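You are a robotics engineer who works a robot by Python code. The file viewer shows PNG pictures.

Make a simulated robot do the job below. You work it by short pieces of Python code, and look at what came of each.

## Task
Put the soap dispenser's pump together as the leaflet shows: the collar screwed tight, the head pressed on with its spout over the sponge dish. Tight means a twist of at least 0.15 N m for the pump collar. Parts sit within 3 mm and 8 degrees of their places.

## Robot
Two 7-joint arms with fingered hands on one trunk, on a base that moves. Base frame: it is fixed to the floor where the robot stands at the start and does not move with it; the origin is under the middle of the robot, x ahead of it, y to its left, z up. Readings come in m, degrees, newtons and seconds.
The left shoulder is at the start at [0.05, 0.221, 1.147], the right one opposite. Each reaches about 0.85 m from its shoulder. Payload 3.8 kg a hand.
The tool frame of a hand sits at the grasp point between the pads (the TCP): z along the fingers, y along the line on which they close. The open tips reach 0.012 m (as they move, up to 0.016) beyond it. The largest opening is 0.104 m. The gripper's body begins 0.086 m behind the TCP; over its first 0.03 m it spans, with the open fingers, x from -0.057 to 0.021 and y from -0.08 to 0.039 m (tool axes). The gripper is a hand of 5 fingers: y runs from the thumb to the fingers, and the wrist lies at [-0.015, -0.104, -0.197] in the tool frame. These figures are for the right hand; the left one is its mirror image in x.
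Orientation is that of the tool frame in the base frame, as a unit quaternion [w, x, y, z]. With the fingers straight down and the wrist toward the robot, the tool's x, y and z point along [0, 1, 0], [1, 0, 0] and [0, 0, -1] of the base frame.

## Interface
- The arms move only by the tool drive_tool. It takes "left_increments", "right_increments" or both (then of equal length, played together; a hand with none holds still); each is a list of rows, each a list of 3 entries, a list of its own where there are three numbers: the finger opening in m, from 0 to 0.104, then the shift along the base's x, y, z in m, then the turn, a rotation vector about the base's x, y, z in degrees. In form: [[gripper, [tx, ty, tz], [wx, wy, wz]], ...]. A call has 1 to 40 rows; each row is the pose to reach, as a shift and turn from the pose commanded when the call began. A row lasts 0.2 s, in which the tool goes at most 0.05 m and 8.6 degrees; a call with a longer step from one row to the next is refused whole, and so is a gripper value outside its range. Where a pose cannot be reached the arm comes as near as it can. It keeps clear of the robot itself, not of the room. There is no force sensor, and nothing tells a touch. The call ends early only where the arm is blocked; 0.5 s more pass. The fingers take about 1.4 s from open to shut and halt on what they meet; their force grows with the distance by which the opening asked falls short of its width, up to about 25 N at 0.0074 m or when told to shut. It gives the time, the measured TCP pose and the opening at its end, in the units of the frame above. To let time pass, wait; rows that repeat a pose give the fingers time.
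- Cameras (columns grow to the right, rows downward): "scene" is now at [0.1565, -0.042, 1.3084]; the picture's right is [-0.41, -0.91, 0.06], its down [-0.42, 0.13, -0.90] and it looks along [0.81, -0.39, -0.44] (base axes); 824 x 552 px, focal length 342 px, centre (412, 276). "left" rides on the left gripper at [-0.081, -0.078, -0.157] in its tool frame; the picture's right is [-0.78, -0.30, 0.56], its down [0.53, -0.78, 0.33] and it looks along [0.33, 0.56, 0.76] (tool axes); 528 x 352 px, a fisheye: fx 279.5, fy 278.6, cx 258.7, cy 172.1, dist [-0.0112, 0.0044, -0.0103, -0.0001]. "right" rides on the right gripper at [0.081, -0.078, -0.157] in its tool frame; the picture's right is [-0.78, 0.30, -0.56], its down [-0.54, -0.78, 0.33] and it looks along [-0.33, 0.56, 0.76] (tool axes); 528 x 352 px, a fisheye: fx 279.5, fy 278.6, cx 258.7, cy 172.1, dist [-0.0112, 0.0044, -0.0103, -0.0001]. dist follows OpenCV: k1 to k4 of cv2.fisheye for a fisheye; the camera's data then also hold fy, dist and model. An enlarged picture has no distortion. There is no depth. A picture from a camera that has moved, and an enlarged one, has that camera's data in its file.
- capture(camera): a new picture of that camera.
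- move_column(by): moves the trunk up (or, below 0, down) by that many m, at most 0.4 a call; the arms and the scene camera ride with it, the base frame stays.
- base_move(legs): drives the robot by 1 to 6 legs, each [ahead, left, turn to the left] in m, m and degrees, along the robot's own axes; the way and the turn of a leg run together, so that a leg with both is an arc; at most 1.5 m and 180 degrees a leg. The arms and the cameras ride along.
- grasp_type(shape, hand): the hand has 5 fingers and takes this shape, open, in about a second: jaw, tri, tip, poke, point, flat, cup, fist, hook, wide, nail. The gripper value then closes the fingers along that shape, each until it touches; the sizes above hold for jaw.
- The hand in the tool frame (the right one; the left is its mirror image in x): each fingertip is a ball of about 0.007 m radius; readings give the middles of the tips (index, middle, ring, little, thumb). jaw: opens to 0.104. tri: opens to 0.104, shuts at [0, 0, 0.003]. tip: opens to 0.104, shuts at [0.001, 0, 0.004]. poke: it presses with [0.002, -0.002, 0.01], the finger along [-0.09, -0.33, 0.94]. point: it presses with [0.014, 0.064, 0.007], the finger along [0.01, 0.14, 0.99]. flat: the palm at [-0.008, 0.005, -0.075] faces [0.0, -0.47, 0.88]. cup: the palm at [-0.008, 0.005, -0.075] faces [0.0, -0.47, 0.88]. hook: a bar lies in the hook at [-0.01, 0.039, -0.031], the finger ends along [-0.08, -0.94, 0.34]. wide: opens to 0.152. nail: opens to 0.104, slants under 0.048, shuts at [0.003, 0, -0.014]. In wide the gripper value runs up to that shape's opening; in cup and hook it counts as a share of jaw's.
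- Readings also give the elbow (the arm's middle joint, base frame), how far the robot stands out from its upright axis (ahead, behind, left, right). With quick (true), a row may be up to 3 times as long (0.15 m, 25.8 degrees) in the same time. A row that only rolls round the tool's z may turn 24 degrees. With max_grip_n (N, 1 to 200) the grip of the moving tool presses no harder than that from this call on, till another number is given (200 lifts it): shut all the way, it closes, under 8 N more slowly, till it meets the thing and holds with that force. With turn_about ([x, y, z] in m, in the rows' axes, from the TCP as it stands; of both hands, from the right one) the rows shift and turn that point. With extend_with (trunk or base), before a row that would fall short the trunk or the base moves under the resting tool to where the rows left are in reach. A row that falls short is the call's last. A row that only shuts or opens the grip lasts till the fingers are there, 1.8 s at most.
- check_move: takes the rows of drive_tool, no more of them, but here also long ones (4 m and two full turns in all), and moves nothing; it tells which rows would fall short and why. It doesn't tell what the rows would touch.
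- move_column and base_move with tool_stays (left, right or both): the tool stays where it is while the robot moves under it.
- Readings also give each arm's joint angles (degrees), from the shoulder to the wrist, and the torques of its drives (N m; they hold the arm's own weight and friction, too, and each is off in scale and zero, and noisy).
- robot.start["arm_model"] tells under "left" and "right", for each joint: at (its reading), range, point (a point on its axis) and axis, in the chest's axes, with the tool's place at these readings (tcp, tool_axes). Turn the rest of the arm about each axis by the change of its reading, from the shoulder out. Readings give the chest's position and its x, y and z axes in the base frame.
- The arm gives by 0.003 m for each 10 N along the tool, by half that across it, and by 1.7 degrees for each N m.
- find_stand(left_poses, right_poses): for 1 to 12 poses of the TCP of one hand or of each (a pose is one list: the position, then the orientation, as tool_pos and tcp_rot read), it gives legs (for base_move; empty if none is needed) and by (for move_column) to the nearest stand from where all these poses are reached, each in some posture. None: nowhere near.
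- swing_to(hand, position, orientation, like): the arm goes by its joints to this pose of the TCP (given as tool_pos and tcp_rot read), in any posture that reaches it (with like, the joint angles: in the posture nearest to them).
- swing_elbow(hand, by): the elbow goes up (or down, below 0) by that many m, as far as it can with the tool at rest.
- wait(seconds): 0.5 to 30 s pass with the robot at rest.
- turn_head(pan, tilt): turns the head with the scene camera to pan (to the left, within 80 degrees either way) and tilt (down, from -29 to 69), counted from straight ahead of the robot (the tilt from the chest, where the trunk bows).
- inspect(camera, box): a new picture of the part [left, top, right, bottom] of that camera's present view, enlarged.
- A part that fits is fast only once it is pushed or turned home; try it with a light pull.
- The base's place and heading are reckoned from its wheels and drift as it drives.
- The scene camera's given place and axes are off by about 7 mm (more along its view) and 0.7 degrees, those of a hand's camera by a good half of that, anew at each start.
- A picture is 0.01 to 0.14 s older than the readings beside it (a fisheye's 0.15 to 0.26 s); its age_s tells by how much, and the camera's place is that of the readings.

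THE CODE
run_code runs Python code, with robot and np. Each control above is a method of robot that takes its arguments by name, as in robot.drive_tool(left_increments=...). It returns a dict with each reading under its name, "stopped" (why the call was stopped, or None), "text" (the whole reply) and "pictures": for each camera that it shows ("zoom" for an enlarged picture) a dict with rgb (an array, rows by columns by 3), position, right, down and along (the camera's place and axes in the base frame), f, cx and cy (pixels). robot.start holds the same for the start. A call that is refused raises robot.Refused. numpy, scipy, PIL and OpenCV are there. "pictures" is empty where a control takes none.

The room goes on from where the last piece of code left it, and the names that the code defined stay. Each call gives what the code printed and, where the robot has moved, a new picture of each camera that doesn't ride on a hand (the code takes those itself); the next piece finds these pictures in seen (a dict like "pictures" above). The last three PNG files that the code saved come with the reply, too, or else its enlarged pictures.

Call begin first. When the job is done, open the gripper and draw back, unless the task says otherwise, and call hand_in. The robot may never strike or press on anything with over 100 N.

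Request:
begin()

```text
The code runs in /workdir/runs/start0.
time_s: 0.0
left_tool_pos: [0.5217, -0.0542, 1.2078]
left_tcp_rot: [0.0, 0.707, 0.707, 0.001]
left_grip_width: 0.1037
left_shape: jaw
left_fingertips: [[-0.006, 0.0577, 0.0035], [0.0104, 0.059, 0.0036], [0.0278, 0.0604, 0.0006], [0.0436, 0.0571, -0.0191], [-0.0003, -0.0591, 0.002]]
left_joint angles: [120.9, 9.8, -73.9, 78.2, -106.7, 100.1, -115.0]
left_joint torques: [15.43, 0.88, 6.6, -1.2, -0.69, -0.25, 0.14]
left_elbow: [0.3185, 0.2407, 1.2702]
right_tool_pos: [0.337, -0.431, 1.2448]
right_tcp_rot: [0.0, 0.707, 0.707, 0.0]
right_grip_width: 0.1035
right_shape: jaw
right_fingertips: [[0.0067, 0.0586, 0.0019], [-0.0115, 0.0591, 0.0037], [-0.0279, 0.0591, -0.0002], [-0.0434, 0.0568, -0.0196], [-0.0003, -0.0591, 0.0019]]
right_joint angles: [17.9, 88.9, 49.0, 107.9, 95.9, -111.0, 18.2]
right_joint torques: [4.82, 11.84, 4.11, -0.2, -0.24, 0.78, 0.06]
right_elbow: [0.0678, -0.5154, 1.1653]
trunk travel left (down, up): [-0.225, 0.231]
robot x, y, heading: [0.0005, -0.002, -0.2]
stands out: [0.598, 0.325, 0.314, 0.573]
chest position: [0.0114, 0.0003, 1.1531]
chest axes: [[0.99, 0.0, -0.1411], [0.0, 1.0, 0.0001], [0.1411, -0.0001, 0.99]]
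head pan, tilt: [-24.4, 18.7]
at 0 s; pictures: scene
```

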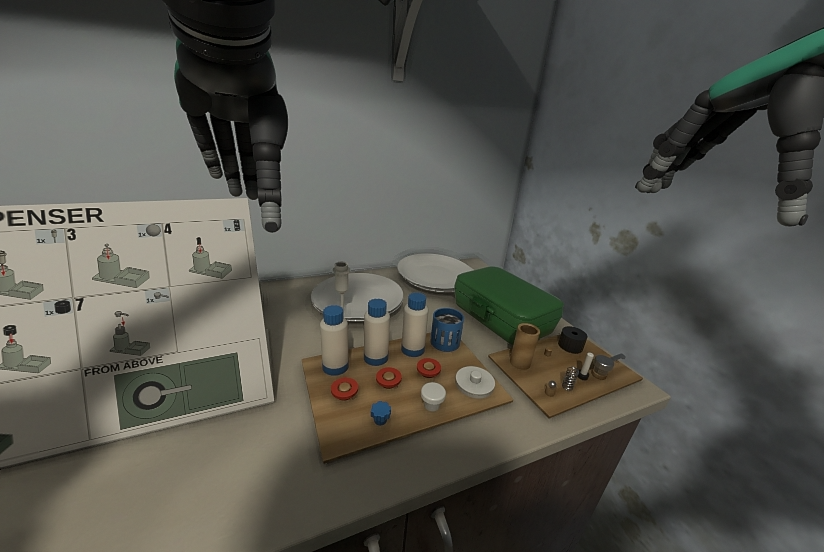

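```python
from PIL import Image
import json
def save(p,name):
    Image.fromarray(np.asarray(p['rgb']).astype('uint8')).save(name)
print({k:v for k,v in robot.start.items() if k not in('pictures','text')})
r=robot.turn_head(pan=15,tilt=25)
print(r['text'])
```

```text
{'stopped': None, 'time_s': 0.0, 'left_tool_pos': [0.5217, -0.0542, 1.2078], 'left_tcp_rot': [0.0, 0.707, 0.707, 0.001], 'left_grip_width': 0.1037, 'left_shape': 'jaw', 'left_fingertips': [[-0.006, 0.0577, 0.0035], [0.0104, 0.059, 0.0036], [0.0278, 0.0604, 0.0006], [0.0436, 0.0571, -0.0191], [-0.0003, -0.0591, 0.002]], 'left_joint angles': [120.9, 9.8, -73.9, 78.2, -106.7, 100.1, -115.0], 'left_joint torques': [15.43, 0.88, 6.6, -1.2, -0.69, -0.25, 0.14], 'left_elbow': [0.3185, 0.2407, 1.2702], 'right_tool_pos': [0.337, -0.431, 1.2448], 'right_tcp_rot': [0.0, 0.707, 0.707, 0.0], 'right_grip_width': 0.1035, 'right_shape': 'jaw', 'right_fingertips': [[0.0067, 0.0586, 0.0019], [-0.0115, 0.0591, 0.0037], [-0.0279, 0.0591, -0.0002], [-0.0434, 0.0568, -0.0196], [-0.0003, -0.0591, 0.0019]], 'right_joint angles': [17.9, 88.9, 49.0, 107.9, 95.9, -111.0, 18.2], 'right_joint torques': [4.82, 11.84, 4.11, -0.2, -0.24, 0.78, 0.06], 'right_elbow': [0.0678, -0.5154, 1.1653], 'trunk travel left (down, up)': [-0.225, 0.231], 'robot x, y, heading': [0.0005, -0.002, -0.2], 'stands out': [0.598, 0.325, 0.314, 0.573], 'chest position': [0.0114, 0.0003, 1.1531], 'chest axes': [[0.99, 0.0, -0.1411], [0.0, 1.0, 0.0001], [0.1411, -0.0001, 0.99]], 'head pan, tilt': [-24.4, 18.7], 'arm_model': {'left': {'at': [120.92, 9.77, -73.9, 78.25, -106.69, 100.08, -114.98], 'range': [[-66.0, 170.0], [-23.0, 147.0], [-147.0, 147.0], [2.0, 144.0], [-164.0, 164.0], [-115.0, 115.0], [-172.0, 172.0]], 'point': [[0.0397, 0.1522, 0.0002], [0.0397, 0.2212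, 0.0002], [0.1138, 0.2361, 0.0446], [0.2865, 0.2428, 0.1577], [0.3288, 0.1598, 0.2143], [0.3666, -0.0392, 0.3076], [0.4055, -0.0392, 0.2688]], 'axis': [[0.0, -1.0, 0.0001], [-0.5141, 0.0001, 0.8577], [-0.8453, -0.1698, -0.5066], [0.5343, -0.2734, -0.7998], [-0.1695, 0.8923, -0.4183], [0.6397, 0.4225, 0.6421], [-0.7084, 0.0001, 0.7058]], 'slides': [False, False, False, False, False, False, False], 'tcp': [0.4978, -0.0542, 0.127], 'tool_axes': [[-0.0001, 1.0, -0.0002], [0.99, 0.0001, 0.141], [0.141, -0.0002, -0.99]]}, 'right': {'at': [17.88, 88.85, 48.99, 107.91, 95.93, -111.01, 18.24], 'range': [[-66.0, 170.0], [-23.0, 147.0], [-147.0, 147.0], [2.0, 144.0], [-164.0, 164.0], [-115.0, 115.0], [-172.0, 172.0]], 'point': [[0.0397, -0.1519, 0.0002], [0.0397, -0.221, 0.0003], [0.0402, -0.3085, -0.0014], [0.0531, -0.5134, 0.0219], [0.0959, -0.5109, 0.1222], [0.1788, -0.4455, 0.3187], [0.2177, -0.4455, 0.2798]], 'axis': [[0.0, -1.0, 0.0001], [-0.9517, 0.0, -0.3072], [0.0061, -0.9998, -0.0189], [-0.9197, -0.013, 0.3925], [0.3718, 0.2931, 0.8808], [0.221, -0.9495, 0.2227], [0.7084, -0.0007, -0.7058]], 'slides': [False, False, False, False, False, False, False], 'tcp': [0.31, -0.4307, 0.1381], 'tool_axes': [[0.0, 1.0, -0.001], [0.99, 0.0002, 0.141], [0.141, -0.001, -0.99]]}}}
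time_s: 1.5
left_tool_pos: [0.5216, -0.0543, 1.2078]
left_tcp_rot: [0.0, 0.707, 0.707, 0.001]
left_grip_width: 0.1037
left_shape: jaw
left_fingertips: [[-0.006, 0.0577, 0.0035], [0.0104, 0.059, 0.0036], [0.0278, 0.0604, 0.0006], [0.0436, 0.0571, -0.0191], [-0.0003, -0.0591, 0.002]]
left_joint angles: [120.9, 9.8, -73.9, 78.2, -106.7, 100.1, -115.0]
left_joint torques: [15.63, 1.1, 6.46, -1.17, -0.74, -0.24, 0.13]
left_elbow: [0.3185, 0.2407, 1.2702]
right_tool_pos: [0.337, -0.431, 1.2448]
right_tcp_rot: [0.0, 0.707, 0.707, 0.0]
right_grip_width: 0.1035
right_shape: jaw
right_fingertips: [[0.0067, 0.0586, 0.0019], [-0.0115, 0.0591, 0.0037], [-0.0279, 0.0591, -0.0002], [-0.0434, 0.0568, -0.0196], [-0.0003, -0.0591, 0.0019]]
right_joint angles: [17.9, 88.9, 49.0, 107.9, 95.9, -111.0, 18.2]
right_joint torques: [4.6, 11.8, 3.92, -0.04, -0.26, 0.77, 0.07]
right_elbow: [0.0678, -0.5154, 1.1653]
trunk travel left (down, up): [-0.225, 0.231]
robot x, y, heading: [0.0005, -0.002, -0.2]
stands out: [0.598, 0.325, 0.314, 0.573]
chest position: [0.0114, 0.0002, 1.1531]
chest axes: [[0.99, 0.0, -0.141], [0.0, 1.0, 0.0001], [0.141, -0.0001, 0.99]]
head pan, tilt: [14.9, 25.1]
at 1 s; pictures: scene
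```

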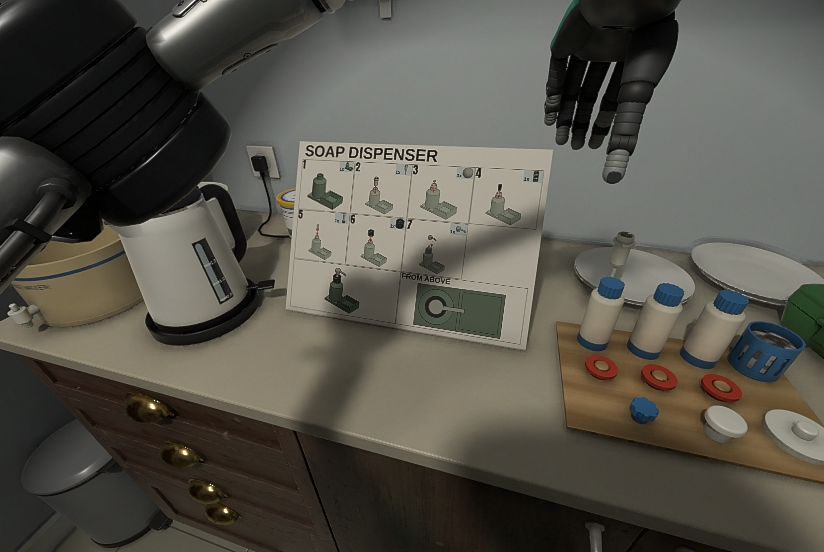

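```python
r=robot.inspect(camera='scene',box=[285,140,425,265]);save(r['pictures']['zoom'],'a.png')
r=robot.inspect(camera='scene',box=[405,150,555,285]);save(r['pictures']['zoom'],'b.png')
r=robot.inspect(camera='scene',box=[285,250,545,355]);save(r['pictures']['zoom'],'c.png')
print(r['text'])
print({k:v for k,v in r['pictures']['zoom'].items() if k!='rgb'})
```

```text
3.17 times; it has an f, cx and cy of its own
{'position': array([0.159 , 0.0254, 1.2969]), 'right': array([ 0.2545, -0.9664, -0.0364]), 'down': array([-0.5331, -0.1088, -0.839 ]), 'along': array([ 0.8068,  0.2329, -0.5429]), 'f': 1084.9, 'cx': 402.5, 'cy': 192.0, 'age_s': 0.114}
at 1 s; pictures: a.png, b.png, c.png
```

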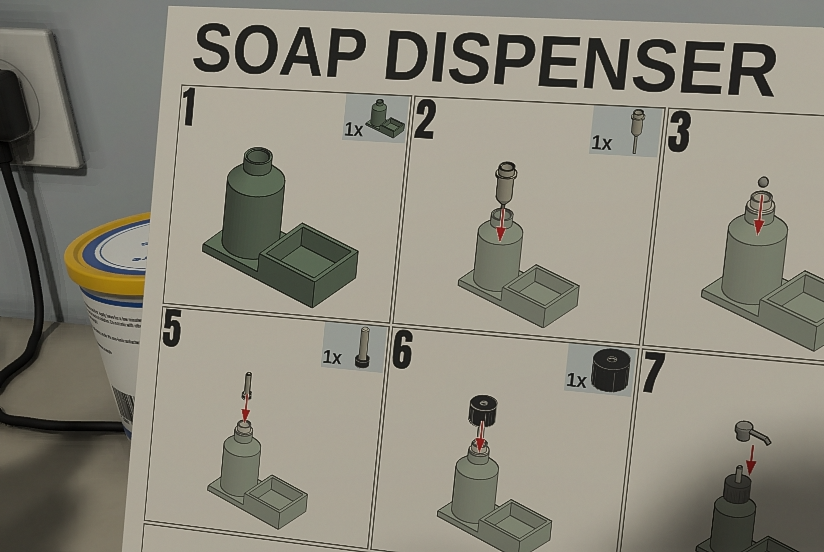

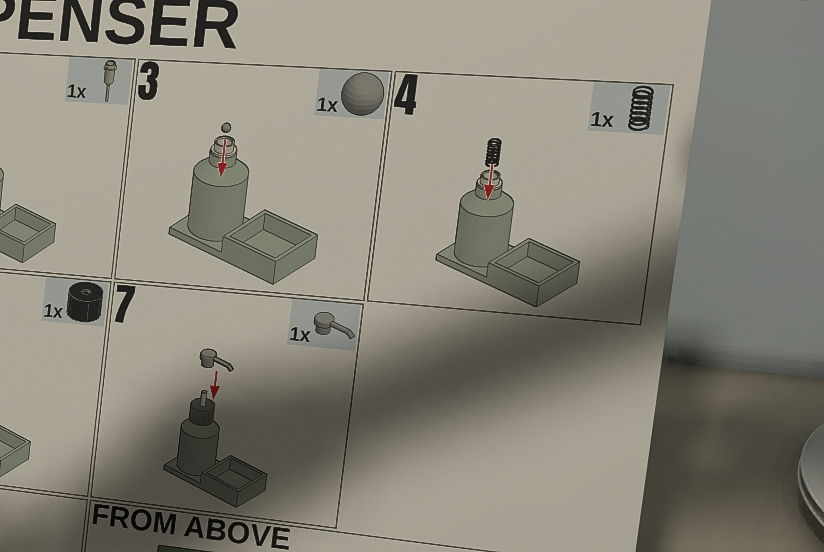

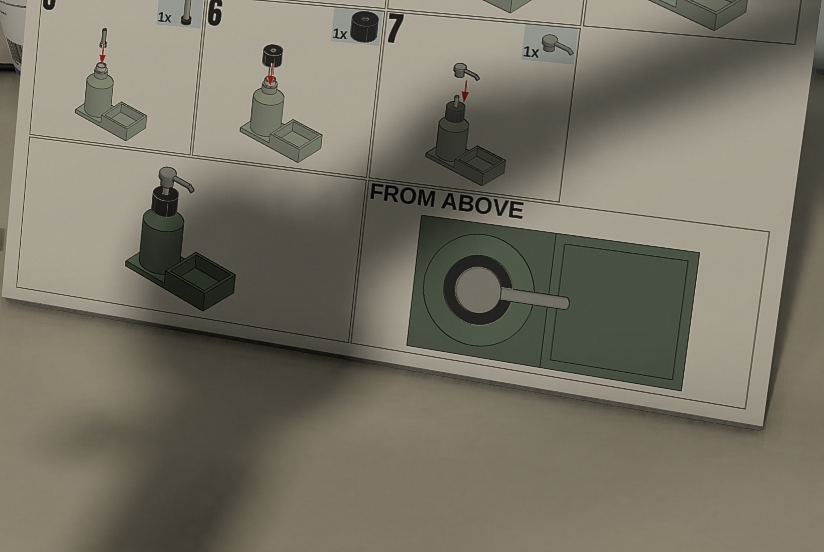

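```python
r=robot.turn_head(pan=-35,tilt=30)
r=robot.inspect(camera='scene',box=[380,180,600,330]);save(r['pictures']['zoom'],'a.png')
r=robot.inspect(camera='scene',box=[200,150,460,330]);save(r['pictures']['zoom'],'b.png')
```

```text
at 3 s; pictures: scene, a.png, b.png
```

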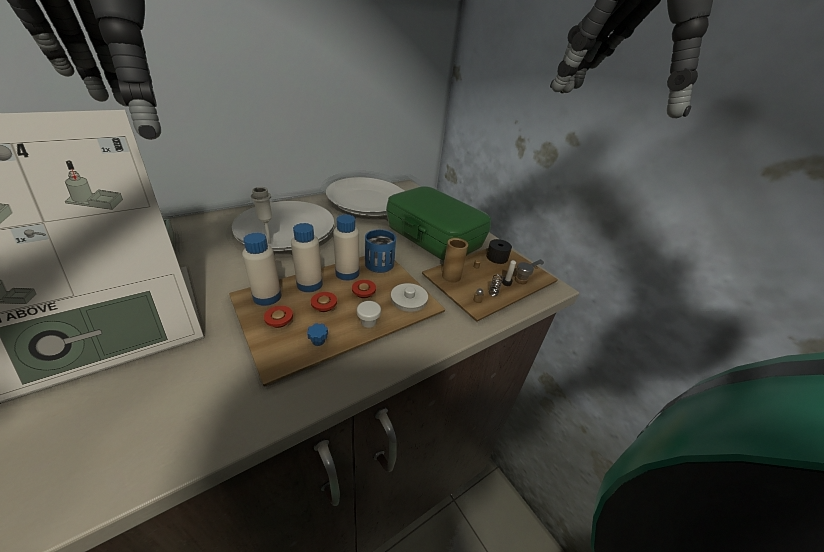

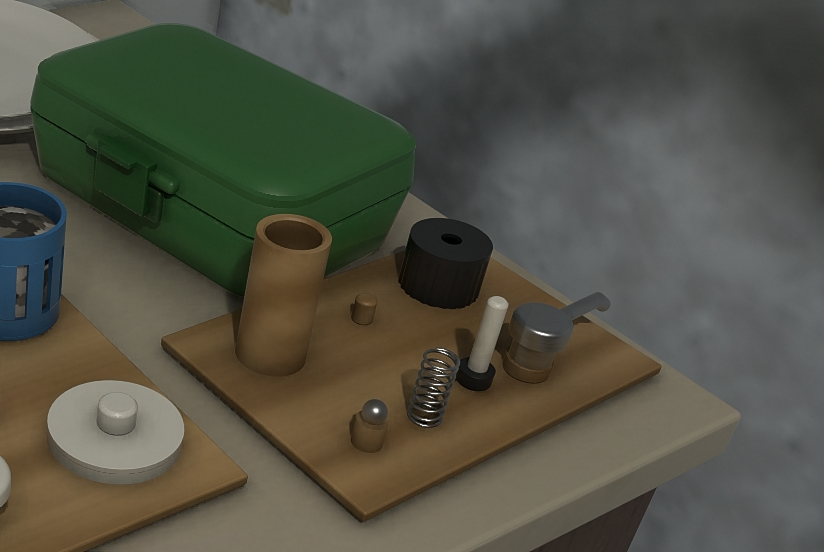

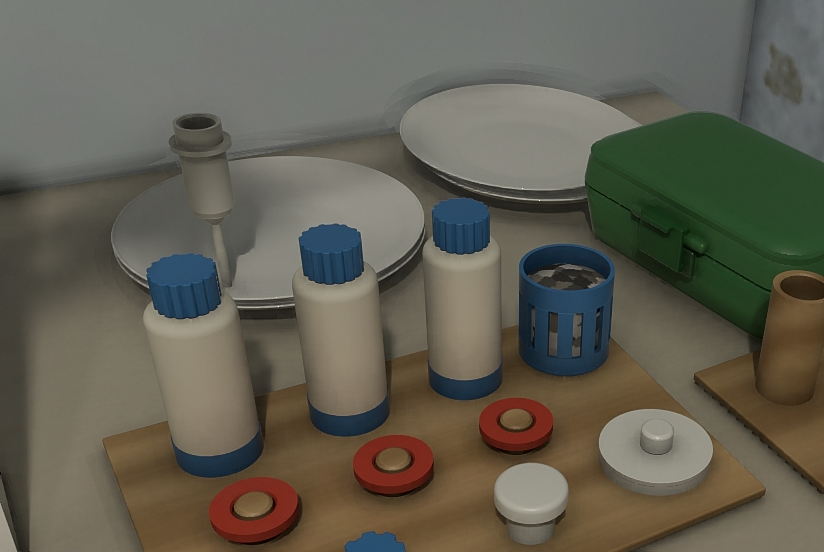

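```python
r=robot.turn_head(pan=65,tilt=25);save(robot.capture(camera='scene')['pictures']['scene'],'a.png')
r=robot.turn_head(pan=-75,tilt=20);save(robot.capture(camera='scene')['pictures']['scene'],'b.png')
r=robot.turn_head(pan=0,tilt=-5)
r=robot.capture(camera='left');save(r['pictures']['left'],'c.png')
print({k:v for k,v in r['pictures']['left'].items() if k!='rgb'})
```

```text
{'position': array([ 0.446 , -0.1347,  1.3647]), 'right': array([-0.2974, -0.7763, -0.5559]), 'down': array([-0.777 ,  0.5351, -0.3316]), 'along': array([ 0.5549,  0.3333, -0.7622]), 'f': 279.5, 'cx': 258.7, 'cy': 172.1, 'fy': 278.6, 'dist': array([-0.0112,  0.0044, -0.0103, -0.0001]), 'model': 'fisheye', 'age_s': 0.205}
at 10 s; pictures: scene, a.png, b.png, c.png
```

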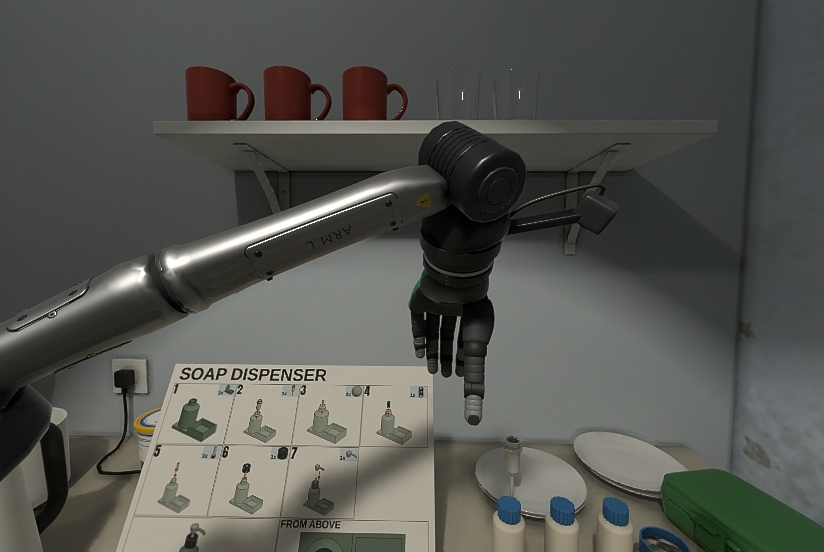

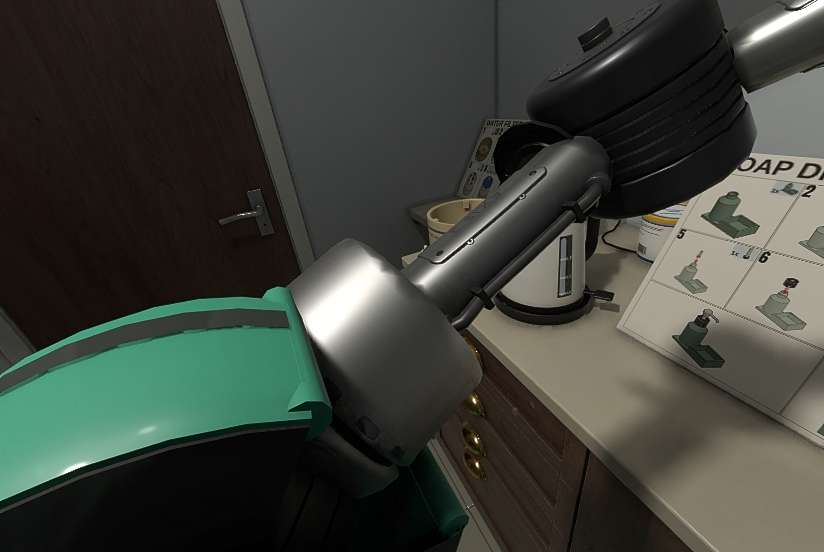

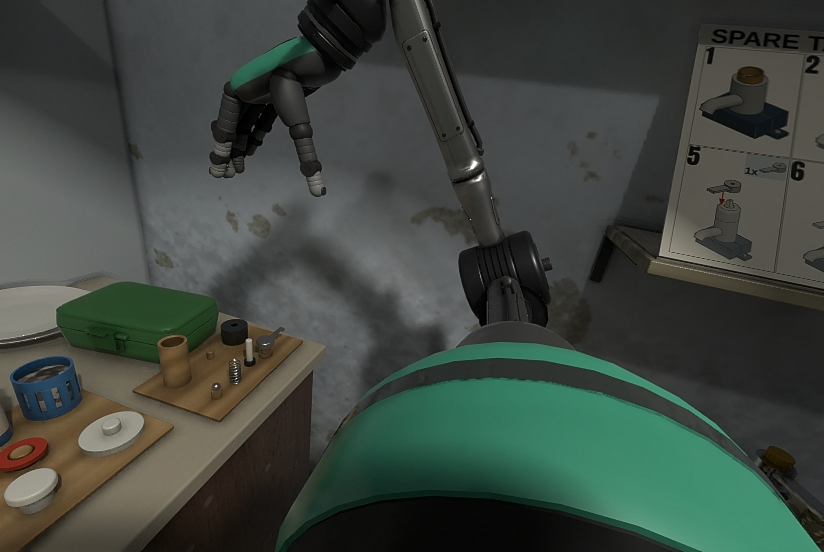

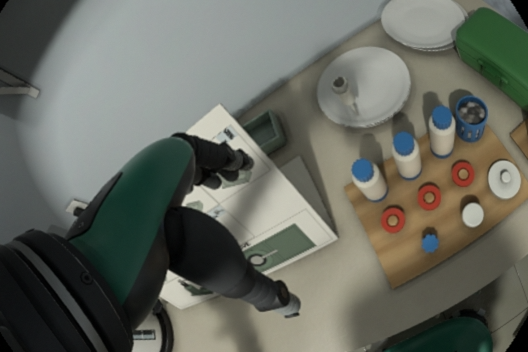

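```python
r=robot.inspect(camera='left',box=[200,30,420,190]);save(r['pictures']['zoom'],'a.png')
r=robot.capture(camera='right');save(r['pictures']['right'],'b.png')
r=robot.turn_head(pan=-15,tilt=20)
p=robot.capture(camera='scene')['pictures']['scene']
r=robot.inspect(camera='scene',box=[320,190,480,330]);save(r['pictures']['zoom'],'c.png')
```

```text
at 11 s; pictures: scene, a.png, b.png, c.png
```

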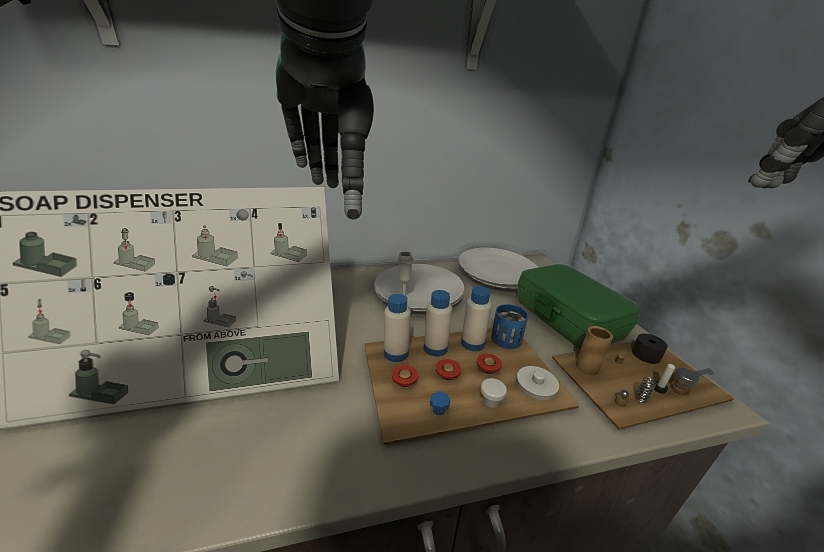

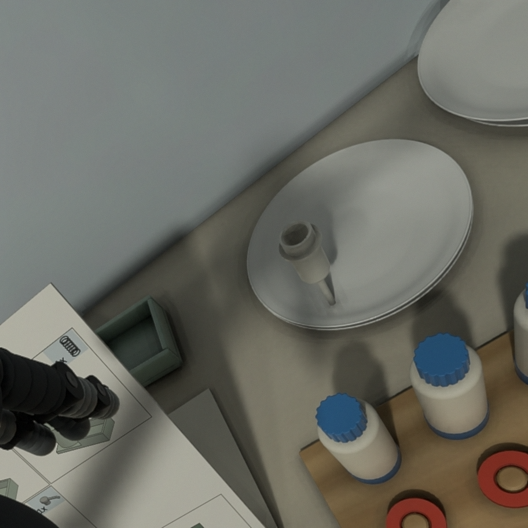

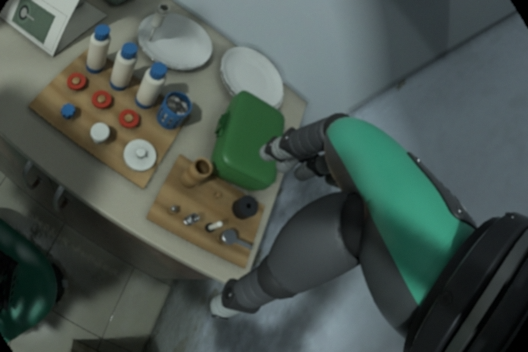

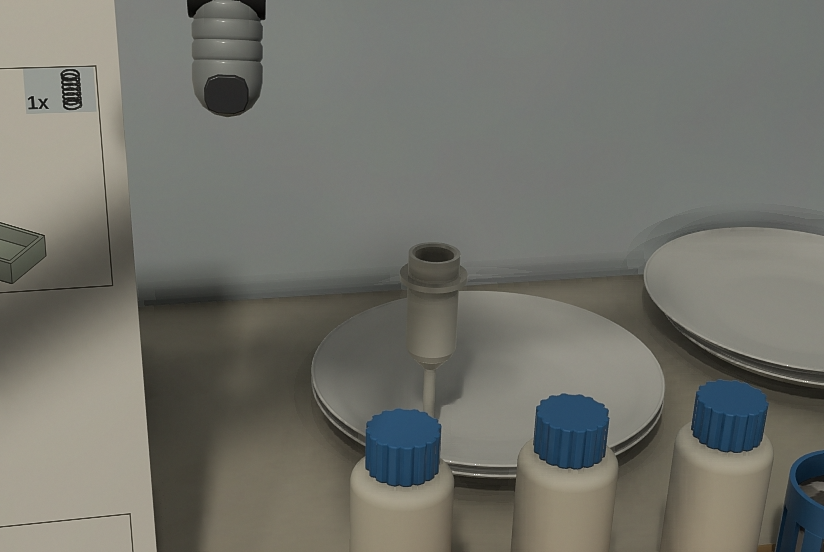

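```python
import cv2, pickle
from scipy.spatial.transform import Rotation as Rot
def ray(p,u,v):
    if p.get('model')=='fisheye':
        K=np.array([[p['f'],0,p['cx']],[0,p['fy'],p['cy']],[0,0,1.]])
        x,y=cv2.fisheye.undistortPoints(np.array([[[u,v]]],float),K,np.array(p['dist'],float)).ravel()
    else:
        x=(u-p['cx'])/p['f'];y=(v-p['cy'])/p.get('fy',p['f'])
    d=np.array(p['right'])*x+np.array(p['down'])*y+np.array(p['along'])
    return np.array(p['position'],float),d/np.linalg.norm(d)
def onz(p,u,v,z):
    o,d=ray(p,u,v);return o+d*(z-o[2])/d[2]
def tri(*obs):
    A=np.zeros((3,3));b=np.zeros(3);rs=[]
    for p,u,v in obs:
        o,d=ray(p,u,v);M=np.eye(3)-np.outer(d,d);A+=M;b+=M@o;rs.append((o,M))
    x=np.linalg.solve(A,b)
    return x,[round(float(np.linalg.norm(M@(x-o))),4) for o,M in rs]
def proj(p,X):
    X=np.atleast_2d(X)-np.array(p['position'])
    c=np.stack([X@np.array(p['right']),X@np.array(p['down']),X@np.array(p['along'])],1)
    if p.get('model')=='fisheye':
        r=np.hypot(c[:,0],c[:,1]);th=np.arctan2(r,c[:,2]);k=p['dist']
        td=th*(1+k[0]*th**2+k[1]*th**4+k[2]*th**6+k[3]*th**8)
        return np.stack([p['cx']+p['f']*td*c[:,0]/r,p['cy']+p['fy']*td*c[:,1]/r],1)
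    return np.stack([p['cx']+p['f']*c[:,0]/c[:,2],p['cy']+p.get('fy',p['f'])*c[:,1]/c[:,2]],1)
def cap(c): return robot.capture(camera=c)['pictures'][c]
def zoom(c,box): return robot.inspect(camera=c,box=[int(round(b)) for b in box])['pictures']['zoom']
np.set_printoptions(precision=4,suppress=True)
S=cap('scene');L=cap('left');R=cap('right')
for nm,o in dict(
 bigtray_near=[(S,385,442),(L,394,287),(R,29,106)],
 bluecap1=[(S,398,299),(L,363,168),(R,102,31)],
 pump_top=[(S,405,254),(L,339,82),(R,163,8)],
 leaf_BR=[(S,339,381),(L,338,238),(R,53,54)],
 leaf_TR=[(S,324,187),(L,220,104)],
 collar=[(S,652,340),(R,247,205)],
 smalltray_near=[(S,618,426),(R,146,217)],
 counter_corner=[(S,768,424),(R,238,283)],
 ).items(): print(nm,tri(*o))
```

```text
bigtray_near (array([ 0.4461, -0.0781,  0.9125]), [0.0021, 0.0045, 0.0048])
bluecap1 (array([ 0.5983, -0.1279,  1.0285]), [0.0015, 0.0027, 0.0027])
pump_top (array([ 0.7364, -0.1725,  1.0388]), [0.0016, 0.0021, 0.0013])
leaf_BR (array([ 0.564 , -0.0291,  0.9178]), [0.0037, 0.0033, 0.004])
leaf_TR (array([ 0.6949, -0.0361,  1.1778]), [0.0019, 0.0019])
collar (array([ 0.5021, -0.5464,  0.9566]), [0.0025, 0.0025])
smalltray_near (array([ 0.3934, -0.3904,  0.9194]), [0.0014, 0.0014])
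counter_corner (array([ 0.3574, -0.6081,  0.9143]), [0.009, 0.009])
at 11 s; pictures: none, as the robot has not moved
```

```python
print('wall',onz(S,345,265,0.912),onz(S,450,260,0.912),onz(S,540,252,0.912))
print('front edge',onz(S,300,522,0.912),onz(S,600,463,0.912),onz(S,766,424,0.912))
print('leaf BL',onz(S,5,427,0.912))
robot.turn_head(pan=0,tilt=-5)
S2=cap('scene')
def onx(p,u,v,x):
    o,d=ray(p,u,v);return o+d*(x-o[0])/d[0]
W=onz(S,450,260,0.912)[0]
a=onx(S2,636,172,W);b=onx(S2,236,171,W);print(a,b)
print(onz(S2,716,133,a[2]),onz(S2,154,134,a[2]))
print('bracket',onx(S2,570,255,W),onx(S2,283,215,W))
print('corner',onx(S2,741,300,W))
print({k:v for k,v in S2.items() if k!='rgb'})
```

```text
wall [ 0.9714 -0.0754  0.912 ] [ 0.9508 -0.3565  0.912 ] [ 0.9551 -0.64    0.912 ]
front edge [0.3751 0.0224 0.912 ] [ 0.3563 -0.333   0.912 ] [ 0.3502 -0.61    0.912 ]
leaf BL [0.5779 0.3877 0.912 ]
[ 0.9508 -0.5046  1.5397] [0.9508 0.3985 1.5424]
[ 0.7071 -0.4693  1.5397] [0.7095 0.402  1.5397]
bracket [ 0.9508 -0.3605  1.3528] [0.9508 0.2944 1.4438]
corner [ 0.9508 -0.7567  1.2492]
{'position': array([ 0.1659, -0.0001,  1.3487]), 'right': array([ 0.0013, -1.    , -0.0003]), 'down': array([-0.0559,  0.0002, -0.9984]), 'along': array([ 0.9984,  0.0013, -0.0559]), 'f': 342.3, 'cx': 412.0, 'cy': 276.0, 'age_s': 0.12}
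at 12 s; pictures: scene
```

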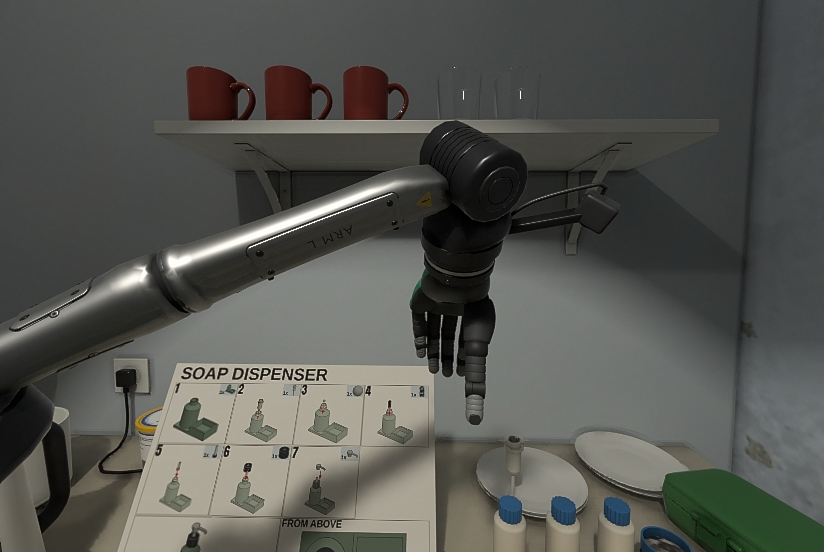

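```python
ST={}
def upd(r):
    global ST
    if 'left_tool_pos' in r: ST=r
    return r
def q2R(q): return Rot.from_quat([q[1],q[2],q[3],q[0]])
def R2q(R):
    q=R.as_quat();return [float(q[3]),float(q[0]),float(q[1]),float(q[2])]
upd(robot.wait(seconds=0.5))
def pose(h): return np.array(ST[h+'_tool_pos']),q2R(ST[h+'_tcp_rot'])
GRIP={'left':0.104,'right':0.104}
DOWN=Rot.from_matrix(np.array([[0,1,0],[1,0,0],[0,0,-1.]]).T)
def ori(yaw=0,pitch=0,roll=0):
    # pitch>0: fingers tilt forward (along hand's heading); yaw about base z
    return Rot.from_euler('z',yaw,degrees=True)*Rot.from_euler('y',-pitch,degrees=True)*Rot.from_euler('x',roll,degrees=True)*DOWN
def rows_to(h,pos=None,R=None,g=None,step=0.03,astep=6,n=None,frm=None):
    p0,R0=frm if frm is not None else pose(h)
    d=np.zeros(3) if pos is None else np.array(pos,float)-p0
    w=np.zeros(3) if R is None else (R*R0.inv()).as_rotvec(degrees=True)
    if n is None: n=int(max(1,np.ceil(np.linalg.norm(d)/step),np.ceil(np.linalg.norm(w)/astep)))
    g=GRIP[h] if g is None else g
    return [[float(g),(d*(i/n)).tolist(),(w*(i/n)).tolist()] for i in range(1,n+1)]
def brief(h=None):
    for k in ([h] if h else ['left','right']):
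        p,R=pose(k);M=R.as_matrix()
        print(k,p,'z',M[:,2].round(3),'y',M[:,1].round(3),'w',ST[k+'_grip_width'],'J',ST[k+'_joint angles'],'elb',ST[k+'_elbow'])
    if ST.get('stopped'): print('STOPPED',ST['stopped'])
def chk(h,pos=None,R=None,frm=None):
    r=robot.check_move(**{h+'_increments':rows_to(h,pos,R,step=0.04,astep=8)[:40]});print(r['text']);return r
print(ST.keys())
chk('left',[0.68,-0.10,1.25],ori(0,10))
chk('left',[0.68,-0.10,1.25],ori(0,0))
print(robot.find_stand(left_poses=[[0.85,0.1,1.08]+R2q(ori(0,20))])['text'])
```

```text
dict_keys(['stopped', 'text', 'time_s', 'left_tool_pos', 'left_tcp_rot', 'left_grip_width', 'left_shape', 'left_fingertips', 'left_joint angles', 'left_joint torques', 'left_elbow', 'right_tool_pos', 'right_tcp_rot', 'right_grip_width', 'right_shape', 'right_fingertips', 'right_joint angles', 'right_joint torques', 'right_elbow', 'trunk travel left (down, up)', 'robot x, y, heading', 'stands out', 'chest position', 'chest axes', 'head pan, tilt', 'pictures'])
left hand would fall short: row 5 (row 5: joint 2 at its end (1 is at the shoulder); short by 0.028 m and 2.0 degrees; the last pose is in reach with the trunk moved by 0.15 m; with extend_with the robot looks for a place from which the rows are in reach)
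left fingertips at the last pose, as now bent (base frame): [[0.738, -0.106, 1.257], [0.739, -0.089, 1.256], [0.739, -0.072, 1.26], [0.733, -0.057, 1.279], [0.622, -0.1, 1.238]]
left hand would fall short: row 4, 5 (row 4: the arm is stretched; short by 0.024 m and 0.0 degrees; no clear posture reaches the last pose from here; it does with the base 0.1 m ahead and 0.0 to the left and the trunk moved by 0.15; it does with the tool turned by [-21.0, -21.0, 0.0] degrees about the base axes; with extend_with the robot looks for a place from which the rows are in reach)
left fingertips at the last pose, as now bent (base frame): [[0.738, -0.106, 1.247], [0.739, -0.089, 1.246], [0.74, -0.072, 1.25], [0.737, -0.057, 1.269], [0.621, -0.1, 1.248]]
legs: [[0.075, 0.0, 0.0], [0.0, 0.0, -30.0]]
by: 0.0
at 13 s; pictures: scene
```

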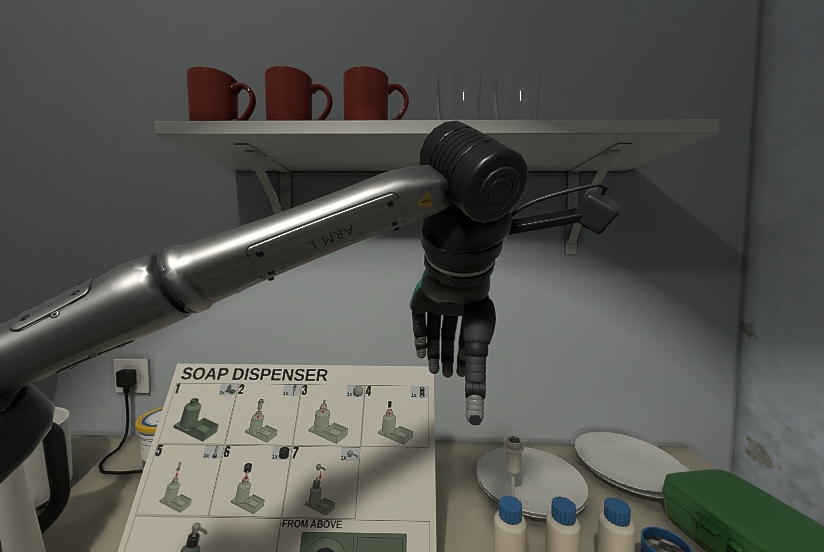

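```python
from scipy.optimize import least_squares
AM=robot.start['arm_model']
def chest():
    return np.array(ST['chest position']),np.array(ST['chest axes']).T
def fk(h,q,ch=None):
    m=AM[h];c,C=ch if ch is not None else chest()
    Rm=np.eye(3);t=np.zeros(3);pts=[]
    for i in range(7):
        a=np.array(m['axis'][i]);a=a/np.linalg.norm(a);p=np.array(m['point'][i])
        pts.append(c+C@(Rm@p+t))
        Ri=Rot.from_rotvec(a*np.radians(q[i]-m['at'][i])).as_matrix()
        t=Rm@(p-Ri@p)+t;Rm=Rm@Ri
    P=c+C@(Rm@np.array(m['tcp'])+t);A=C@Rm@np.array(m['tool_axes']).T
    return P,Rot.from_matrix(A),np.array(pts)
def ik(h,pos,R,q0=None,ch=None,margin=3,w=0.0002):
    m=AM[h];rg=np.array(m['range'],float);lo=rg[:,0]+margin;hi=rg[:,1]-margin
    q0=np.array(ST[h+'_joint angles'] if q0 is None else q0,float);q0=np.clip(q0,lo+.01,hi-.01)
    def f(q):
        P,Rq,_=fk(h,q,ch)
        return np.r_[P-pos,0.2*(Rq*R.inv()).as_rotvec(),w*np.radians(q-q0)]
    s=least_squares(f,q0,bounds=(lo,hi),x_scale=50,max_nfev=60)
    e=f(s.x);return s.x,np.linalg.norm(e[:3]),np.degrees(np.linalg.norm(e[3:6])/0.2)
for h in('left','right'):
    P,Rq,pts=fk(h,ST[h+'_joint angles']);print(P,pose(h)[0],(Rq*pose(h)[1].inv()).magnitude());print(pts)
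for h,pos,R in [('left',[0.66,0.02,1.26],ori(-20,10)),('left',[0.70,0.05,1.26],ori(-20,20)),('left',[0.72,0.08,1.26],ori(0,20)),('right',[0.68,-0.2,1.2],ori(50,10)),('right',[0.68,-0.2,1.2],ori(30,10)),('right',[0.68,-0.15,1.25],ori(30,10))]:
    print(h,pos,ik(h,np.array(pos),R))
```

```text
[ 0.5225 -0.0534  1.2086] [ 0.5217 -0.0543  1.2078] 0.0028637027838114048
[[ 0.0507  0.1525  1.1477]
 [ 0.0507  0.2215  1.1477]
 [ 0.1304  0.2364  1.1812]
 [ 0.3173  0.2432  1.2688]
 [ 0.3673  0.1603  1.3188]
 [ 0.4182 -0.0386  1.4059]
 [ 0.4512 -0.0385  1.362 ]]
[ 0.3378 -0.4305  1.2464] [ 0.337  -0.431   1.2448] 0.0023937158616089355
[[ 0.0507 -0.1516  1.1477]
 [ 0.0507 -0.2207  1.1478]
 [ 0.051  -0.3082  1.1461]
 [ 0.067  -0.5131  1.1675]
 [ 0.1235 -0.5105  1.2608]
 [ 0.2332 -0.4451  1.4437]
 [ 0.2662 -0.4451  1.3997]]
left [0.66, 0.02, 1.26] (array([ 120.0531,   12.5783,  -71.6415,   52.7347, -103.9321,   77.4534,
       -158.2822]), np.float64(2.1719552173819032e-06), np.float64(0.00043760477697106287))
left [0.7, 0.05, 1.26] (array([ 116.7633,   18.9898,  -72.2555,   57.4839, -107.1685,   65.7581,
       -158.92  ]), np.float64(5.915303197765324e-07), np.float64(0.0001687339758791873))
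left [0.72, 0.08, 1.26] (array([ 120.0813,   14.9317,  -78.5497,   52.9166, -118.554 ,   71.3292,
       -140.7011]), np.float64(2.4749979076895747e-07), np.float64(5.67666041353111e-05))
right [0.68, -0.2, 1.2] (array([-59.5533, 144.    ,  89.9987,  50.1216, 121.5285, -69.4328,
       -33.9151]), np.float64(0.0085428329178962), np.float64(2.7087937769044865))
right [0.68, -0.2, 1.2] (array([-48.363 , 143.9473,  71.0514,  58.8817, 119.5492, -58.7657,
        -9.8326]), np.float64(6.570095015928924e-07), np.float64(0.00017889950561888928))
right [0.68, -0.15, 1.25] (array([-54.0475, 144.    ,  90.0045,  63.6236, 102.6799, -62.9646,
         1.0896]), np.float64(0.014762275029462436), np.float64(4.537745552060349))
at 13 s; pictures: none, as the robot has not moved
```

```python
CMD={h:pose(h) for h in('left','right')}
def sync(h=None):
    for k in([h] if h else('left','right')): CMD[k]=pose(k)
def drive(h,rows,**kw):
    p0,R0=CMD[h]
    r=upd(robot.drive_tool(**{h+'_increments':rows},**kw))
    GRIP[h]=rows[-1][0]
    if r['stopped']:
        print('STOPPED:',r['stopped']);sync(h)
    else:
        CMD[h]=(p0+np.array(rows[-1][1]),Rot.from_rotvec(rows[-1][2],degrees=True)*R0)
    return r
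def move(h,pos=None,R=None,g=None,step=0.03,astep=6,n=None,check=True,hold=0,**kw):
    rows=rows_to(h,pos,R,g,step,astep,n,frm=CMD[h])
    rows+= [rows[-1]]*hold
    assert len(rows)<=40,len(rows)
    if check:
        c=robot.check_move(**{h+'_increments':rows})
        if 'fall short' in c['text'] and 'would fall short' in c['text']:
            print(c['text']);raise Exception('short')
    return drive(h,rows,**kw)
r=robot.check_move(left_increments=rows_to('left',[0.55,0,1.27],ori(-10,10)));print(r['text'])
move('left',[0.55,0,1.27],ori(-10,10))
move('left',[0.70,0.03,1.27],ori(-15,15))
brief('left')
L=cap('left');save(L,'a.png')
robot.turn_head(pan=0,tilt=5)
```

```text
every row is in reach
left fingertips at the last pose, as now bent (base frame): [[0.606, -0.016, 1.277], [0.61, 0.001, 1.276], [0.613, 0.017, 1.28], [0.61, 0.033, 1.299], [0.493, 0.01, 1.258]]
left [0.7002 0.0311 1.27  ] z [ 0.248 -0.069 -0.966] y [ 0.934 -0.248  0.258] w 0.1037 J [120.2, 8.9, -72.7, 43.8, -108.0, 71.5, -158.4] elb [0.3154, 0.2397, 1.2694]
at 17 s; pictures: scene, a.png
```

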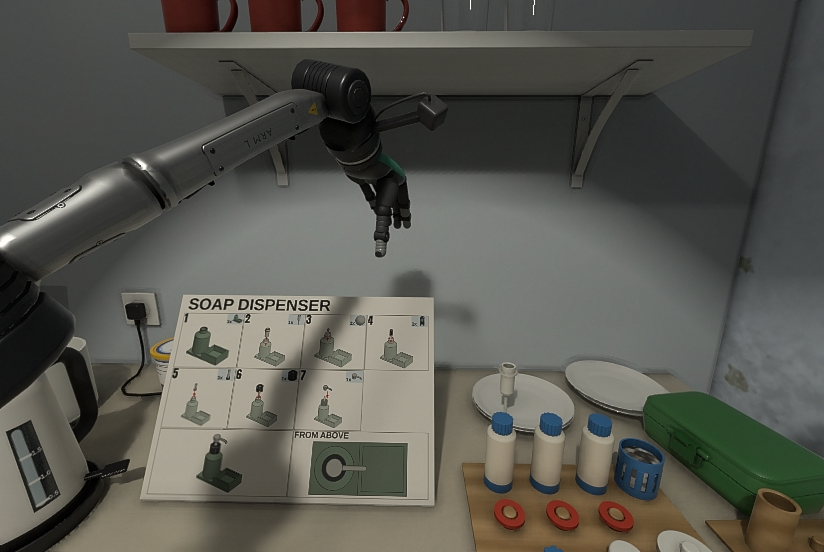

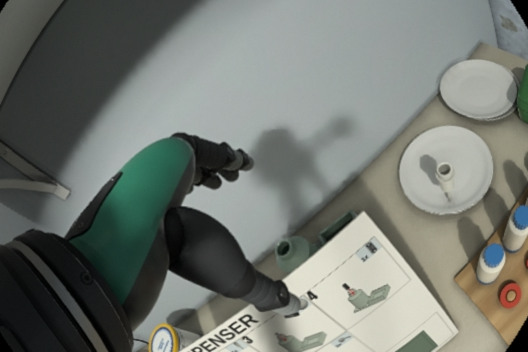

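```python
Z1=zoom('left',[240,180,390,300]);save(Z1,'a.png')
print(onz(L,284,248,1.04),onz(L,284,248,1.06))
for h,pos,R in [('left',[0.66,0.08,1.27],ori(40,10)),('left',[0.68,0.1,1.27],ori(40,0)),('left',[0.66,0.1,1.27],ori(60,0)),('left',[0.70,0.1,1.25],ori(20,0)),('left',[0.70,0.15,1.25],ori(0,0)),('left',[0.70,0.15,1.25],ori(-30,0))]:
    q,e1,e2=ik(h,np.array(pos),R);print(h,pos,q.round(),e1,e2,np.array(pos)+R.apply([-0.081,-0.078,-0.157]))
```

```text
[0.8513 0.0978 1.04  ] [0.8358 0.0913 1.06  ]
left [0.66, 0.08, 1.27] [ 129.   -7.  -90.   26. -119.   98. -117.] 3.5235923770318186e-06 0.0006116389657959823 [ 0.6323 -0.0489  1.4111]
left [0.68, 0.1, 1.27] [ 130.  -10. -102.   11. -100.   93. -126.] 0.012890527366617364 4.112533878153181 [ 0.6723 -0.0122  1.427 ]
left [0.66, 0.1, 1.27] [ 132.  -13. -120.   11.  -86.  101. -109.] 0.018471853469733786 5.793753408811282 [ 0.6911 -0.008   1.427 ]
left [0.7, 0.1, 1.25] [ 126.   -7.  -88.   11. -106.   85. -144.] 0.007244128469463152 2.3215053964540546 [ 0.6544 -0.0028  1.407 ]
left [0.7, 0.15, 1.25] [ 126.    1.  -90.   12.  -92.   81. -169.] 0.0007947500374988709 0.25563654896981675 [0.622 0.069 1.407]
left [0.7, 0.15, 1.25] [ 123.   26.  -84.   54.  -90.   73. -169.] 0.026443589328892896 12.990151564675445 [0.592  0.1189 1.407 ]
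at 17 s; pictures: a.png
```

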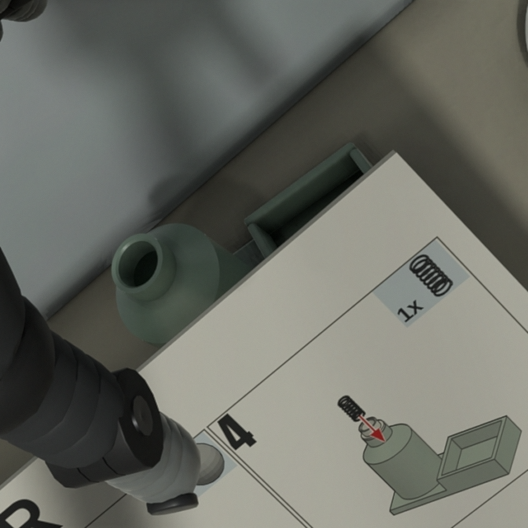

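```python
move('left',[0.55,0.05,1.27],ori(-10,10))
robot.turn_head(pan=0,tilt=69);S3=cap('scene');save(S3,'a.png')
for h,pos,R in [('left',[0.85,0.1,1.04],ori(0,0)),('left',[0.85,0.1,1.04],ori(-30,0)),('left',[0.85,0.1,1.04],ori(-60,0)),('left',[0.85,0.1,1.04],ori(-90,0)),('left',[0.85,0.1,1.04],ori(30,0)),('right',[0.85,0.1,1.04],ori(0,0)),('right',[0.85,0.1,1.04],ori(45,0)),('right',[0.85,0.1,1.0],ori(70,30)),('right',[0.85,0.1,1.0],ori(60,45)),('right',[0.736,-0.17,1.03],ori(0,0)),('right',[0.736,-0.17,1.03],ori(20,20))]:
    t=robot.find_stand(**{h+'_poses':[pos+R2q(R)]})['text'];print(h,pos,R.apply([0,1,0]).round(2),t.replace('\n',' '))
```

```text
left [0.85, 0.1, 1.04] [1. 0. 0.] legs: [[0.075, 0.0, 0.0], [0.0, 0.0, -60.0]] by: 0.0
left [0.85, 0.1, 1.04] [ 0.87 -0.5   0.  ] legs: [[0.075, 0.0, 0.0], [0.0, 0.0, -60.0]] by: 0.0
left [0.85, 0.1, 1.04] [ 0.5  -0.87  0.  ] legs: [[0.075, 0.075, 0.0], [0.0, 0.0, -60.0]] by: 0.0
left [0.85, 0.1, 1.04] [ 0. -1.  0.] legs: [[0.075, 0.075, 0.0], [0.0, 0.0, -60.0]] by: 0.0
left [0.85, 0.1, 1.04] [0.87 0.5  0.  ] legs: [[0.075, 0.0, 0.0], [0.0, 0.0, -60.0]] by: 0.0
right [0.85, 0.1, 1.04] [1. 0. 0.] legs: [[0.075, 0.0, 0.0], [0.0, 0.0, 60.0]] by: 0.0
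right [0.85, 0.1, 1.04] [0.71 0.71 0.  ] legs: [[0.075, 0.075, 0.0], [0.0, 0.0, 60.0]] by: 0.0
right [0.85, 0.1, 1.0] [0.3  0.81 0.5 ] legs: [[0.075, 0.0, 0.0], [0.0, 0.0, 60.0]] by: -0.1
right [0.85, 0.1, 1.0] [0.35 0.61 0.71] legs: [[0.075, 0.0, 0.0], [0.0, 0.0, 30.0]] by: -0.1
right [0.736, -0.17, 1.03] [1. 0. 0.] legs: [[0.075, 0.0, 0.0], [0.0, 0.0, 15.0]] by: 0.0
right [0.736, -0.17, 1.03] [0.88 0.32 0.34] legs: [[0.075, 0.0, 0.0]] by: 0.0
at 20 s; pictures: scene, a.png
```

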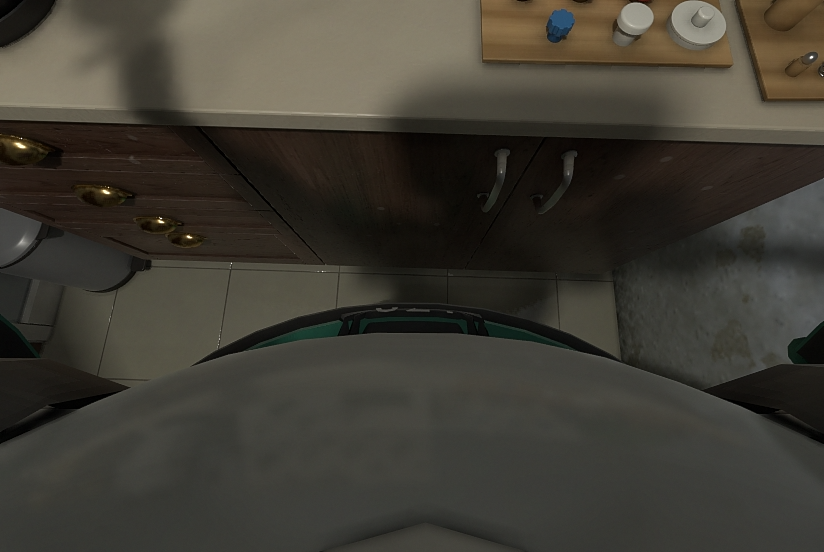

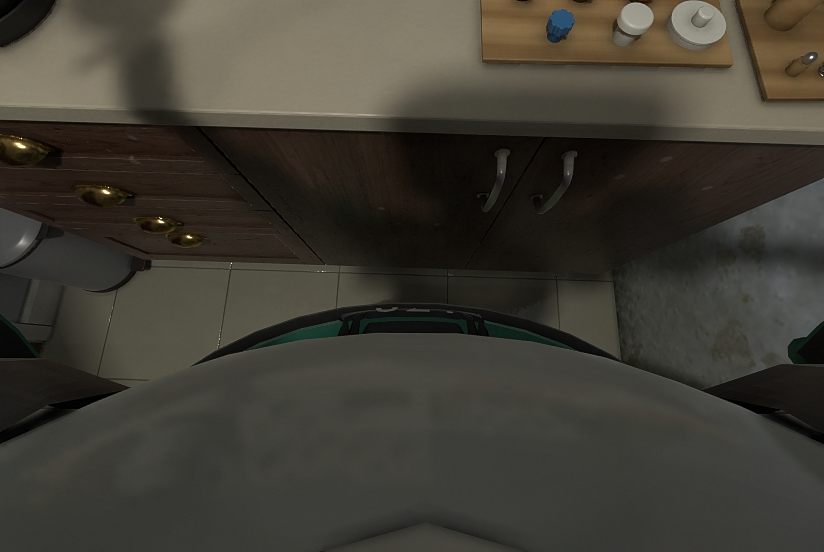

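```python
print('cab bottom',onz(S3,412,268,0),onz(S3,612,273,0),onz(S3,200,262,0))
print('counter edge',onz(S3,412,115,0.912),onz(S3,800,128,0.912),onz(S3,30,106,0.912))
R=cap('right');save(zoom('right',[0,130,220,352]),'a.png')
robot.turn_head(pan=-80,tilt=10);S4=cap('scene');save(S4,'b.png')
robot.turn_head(pan=80,tilt=30)
```

```text
cab bottom [0.4379 0.0007 0.    ] [ 0.4195 -0.7471  0.    ] [0.4602 0.7998 0.    ]
counter edge [0.3754 0.0004 0.912 ] [ 0.3593 -0.429   0.912 ] [0.3867 0.4307 0.912 ]
at 25 s; pictures: scene, a.png, b.png
```

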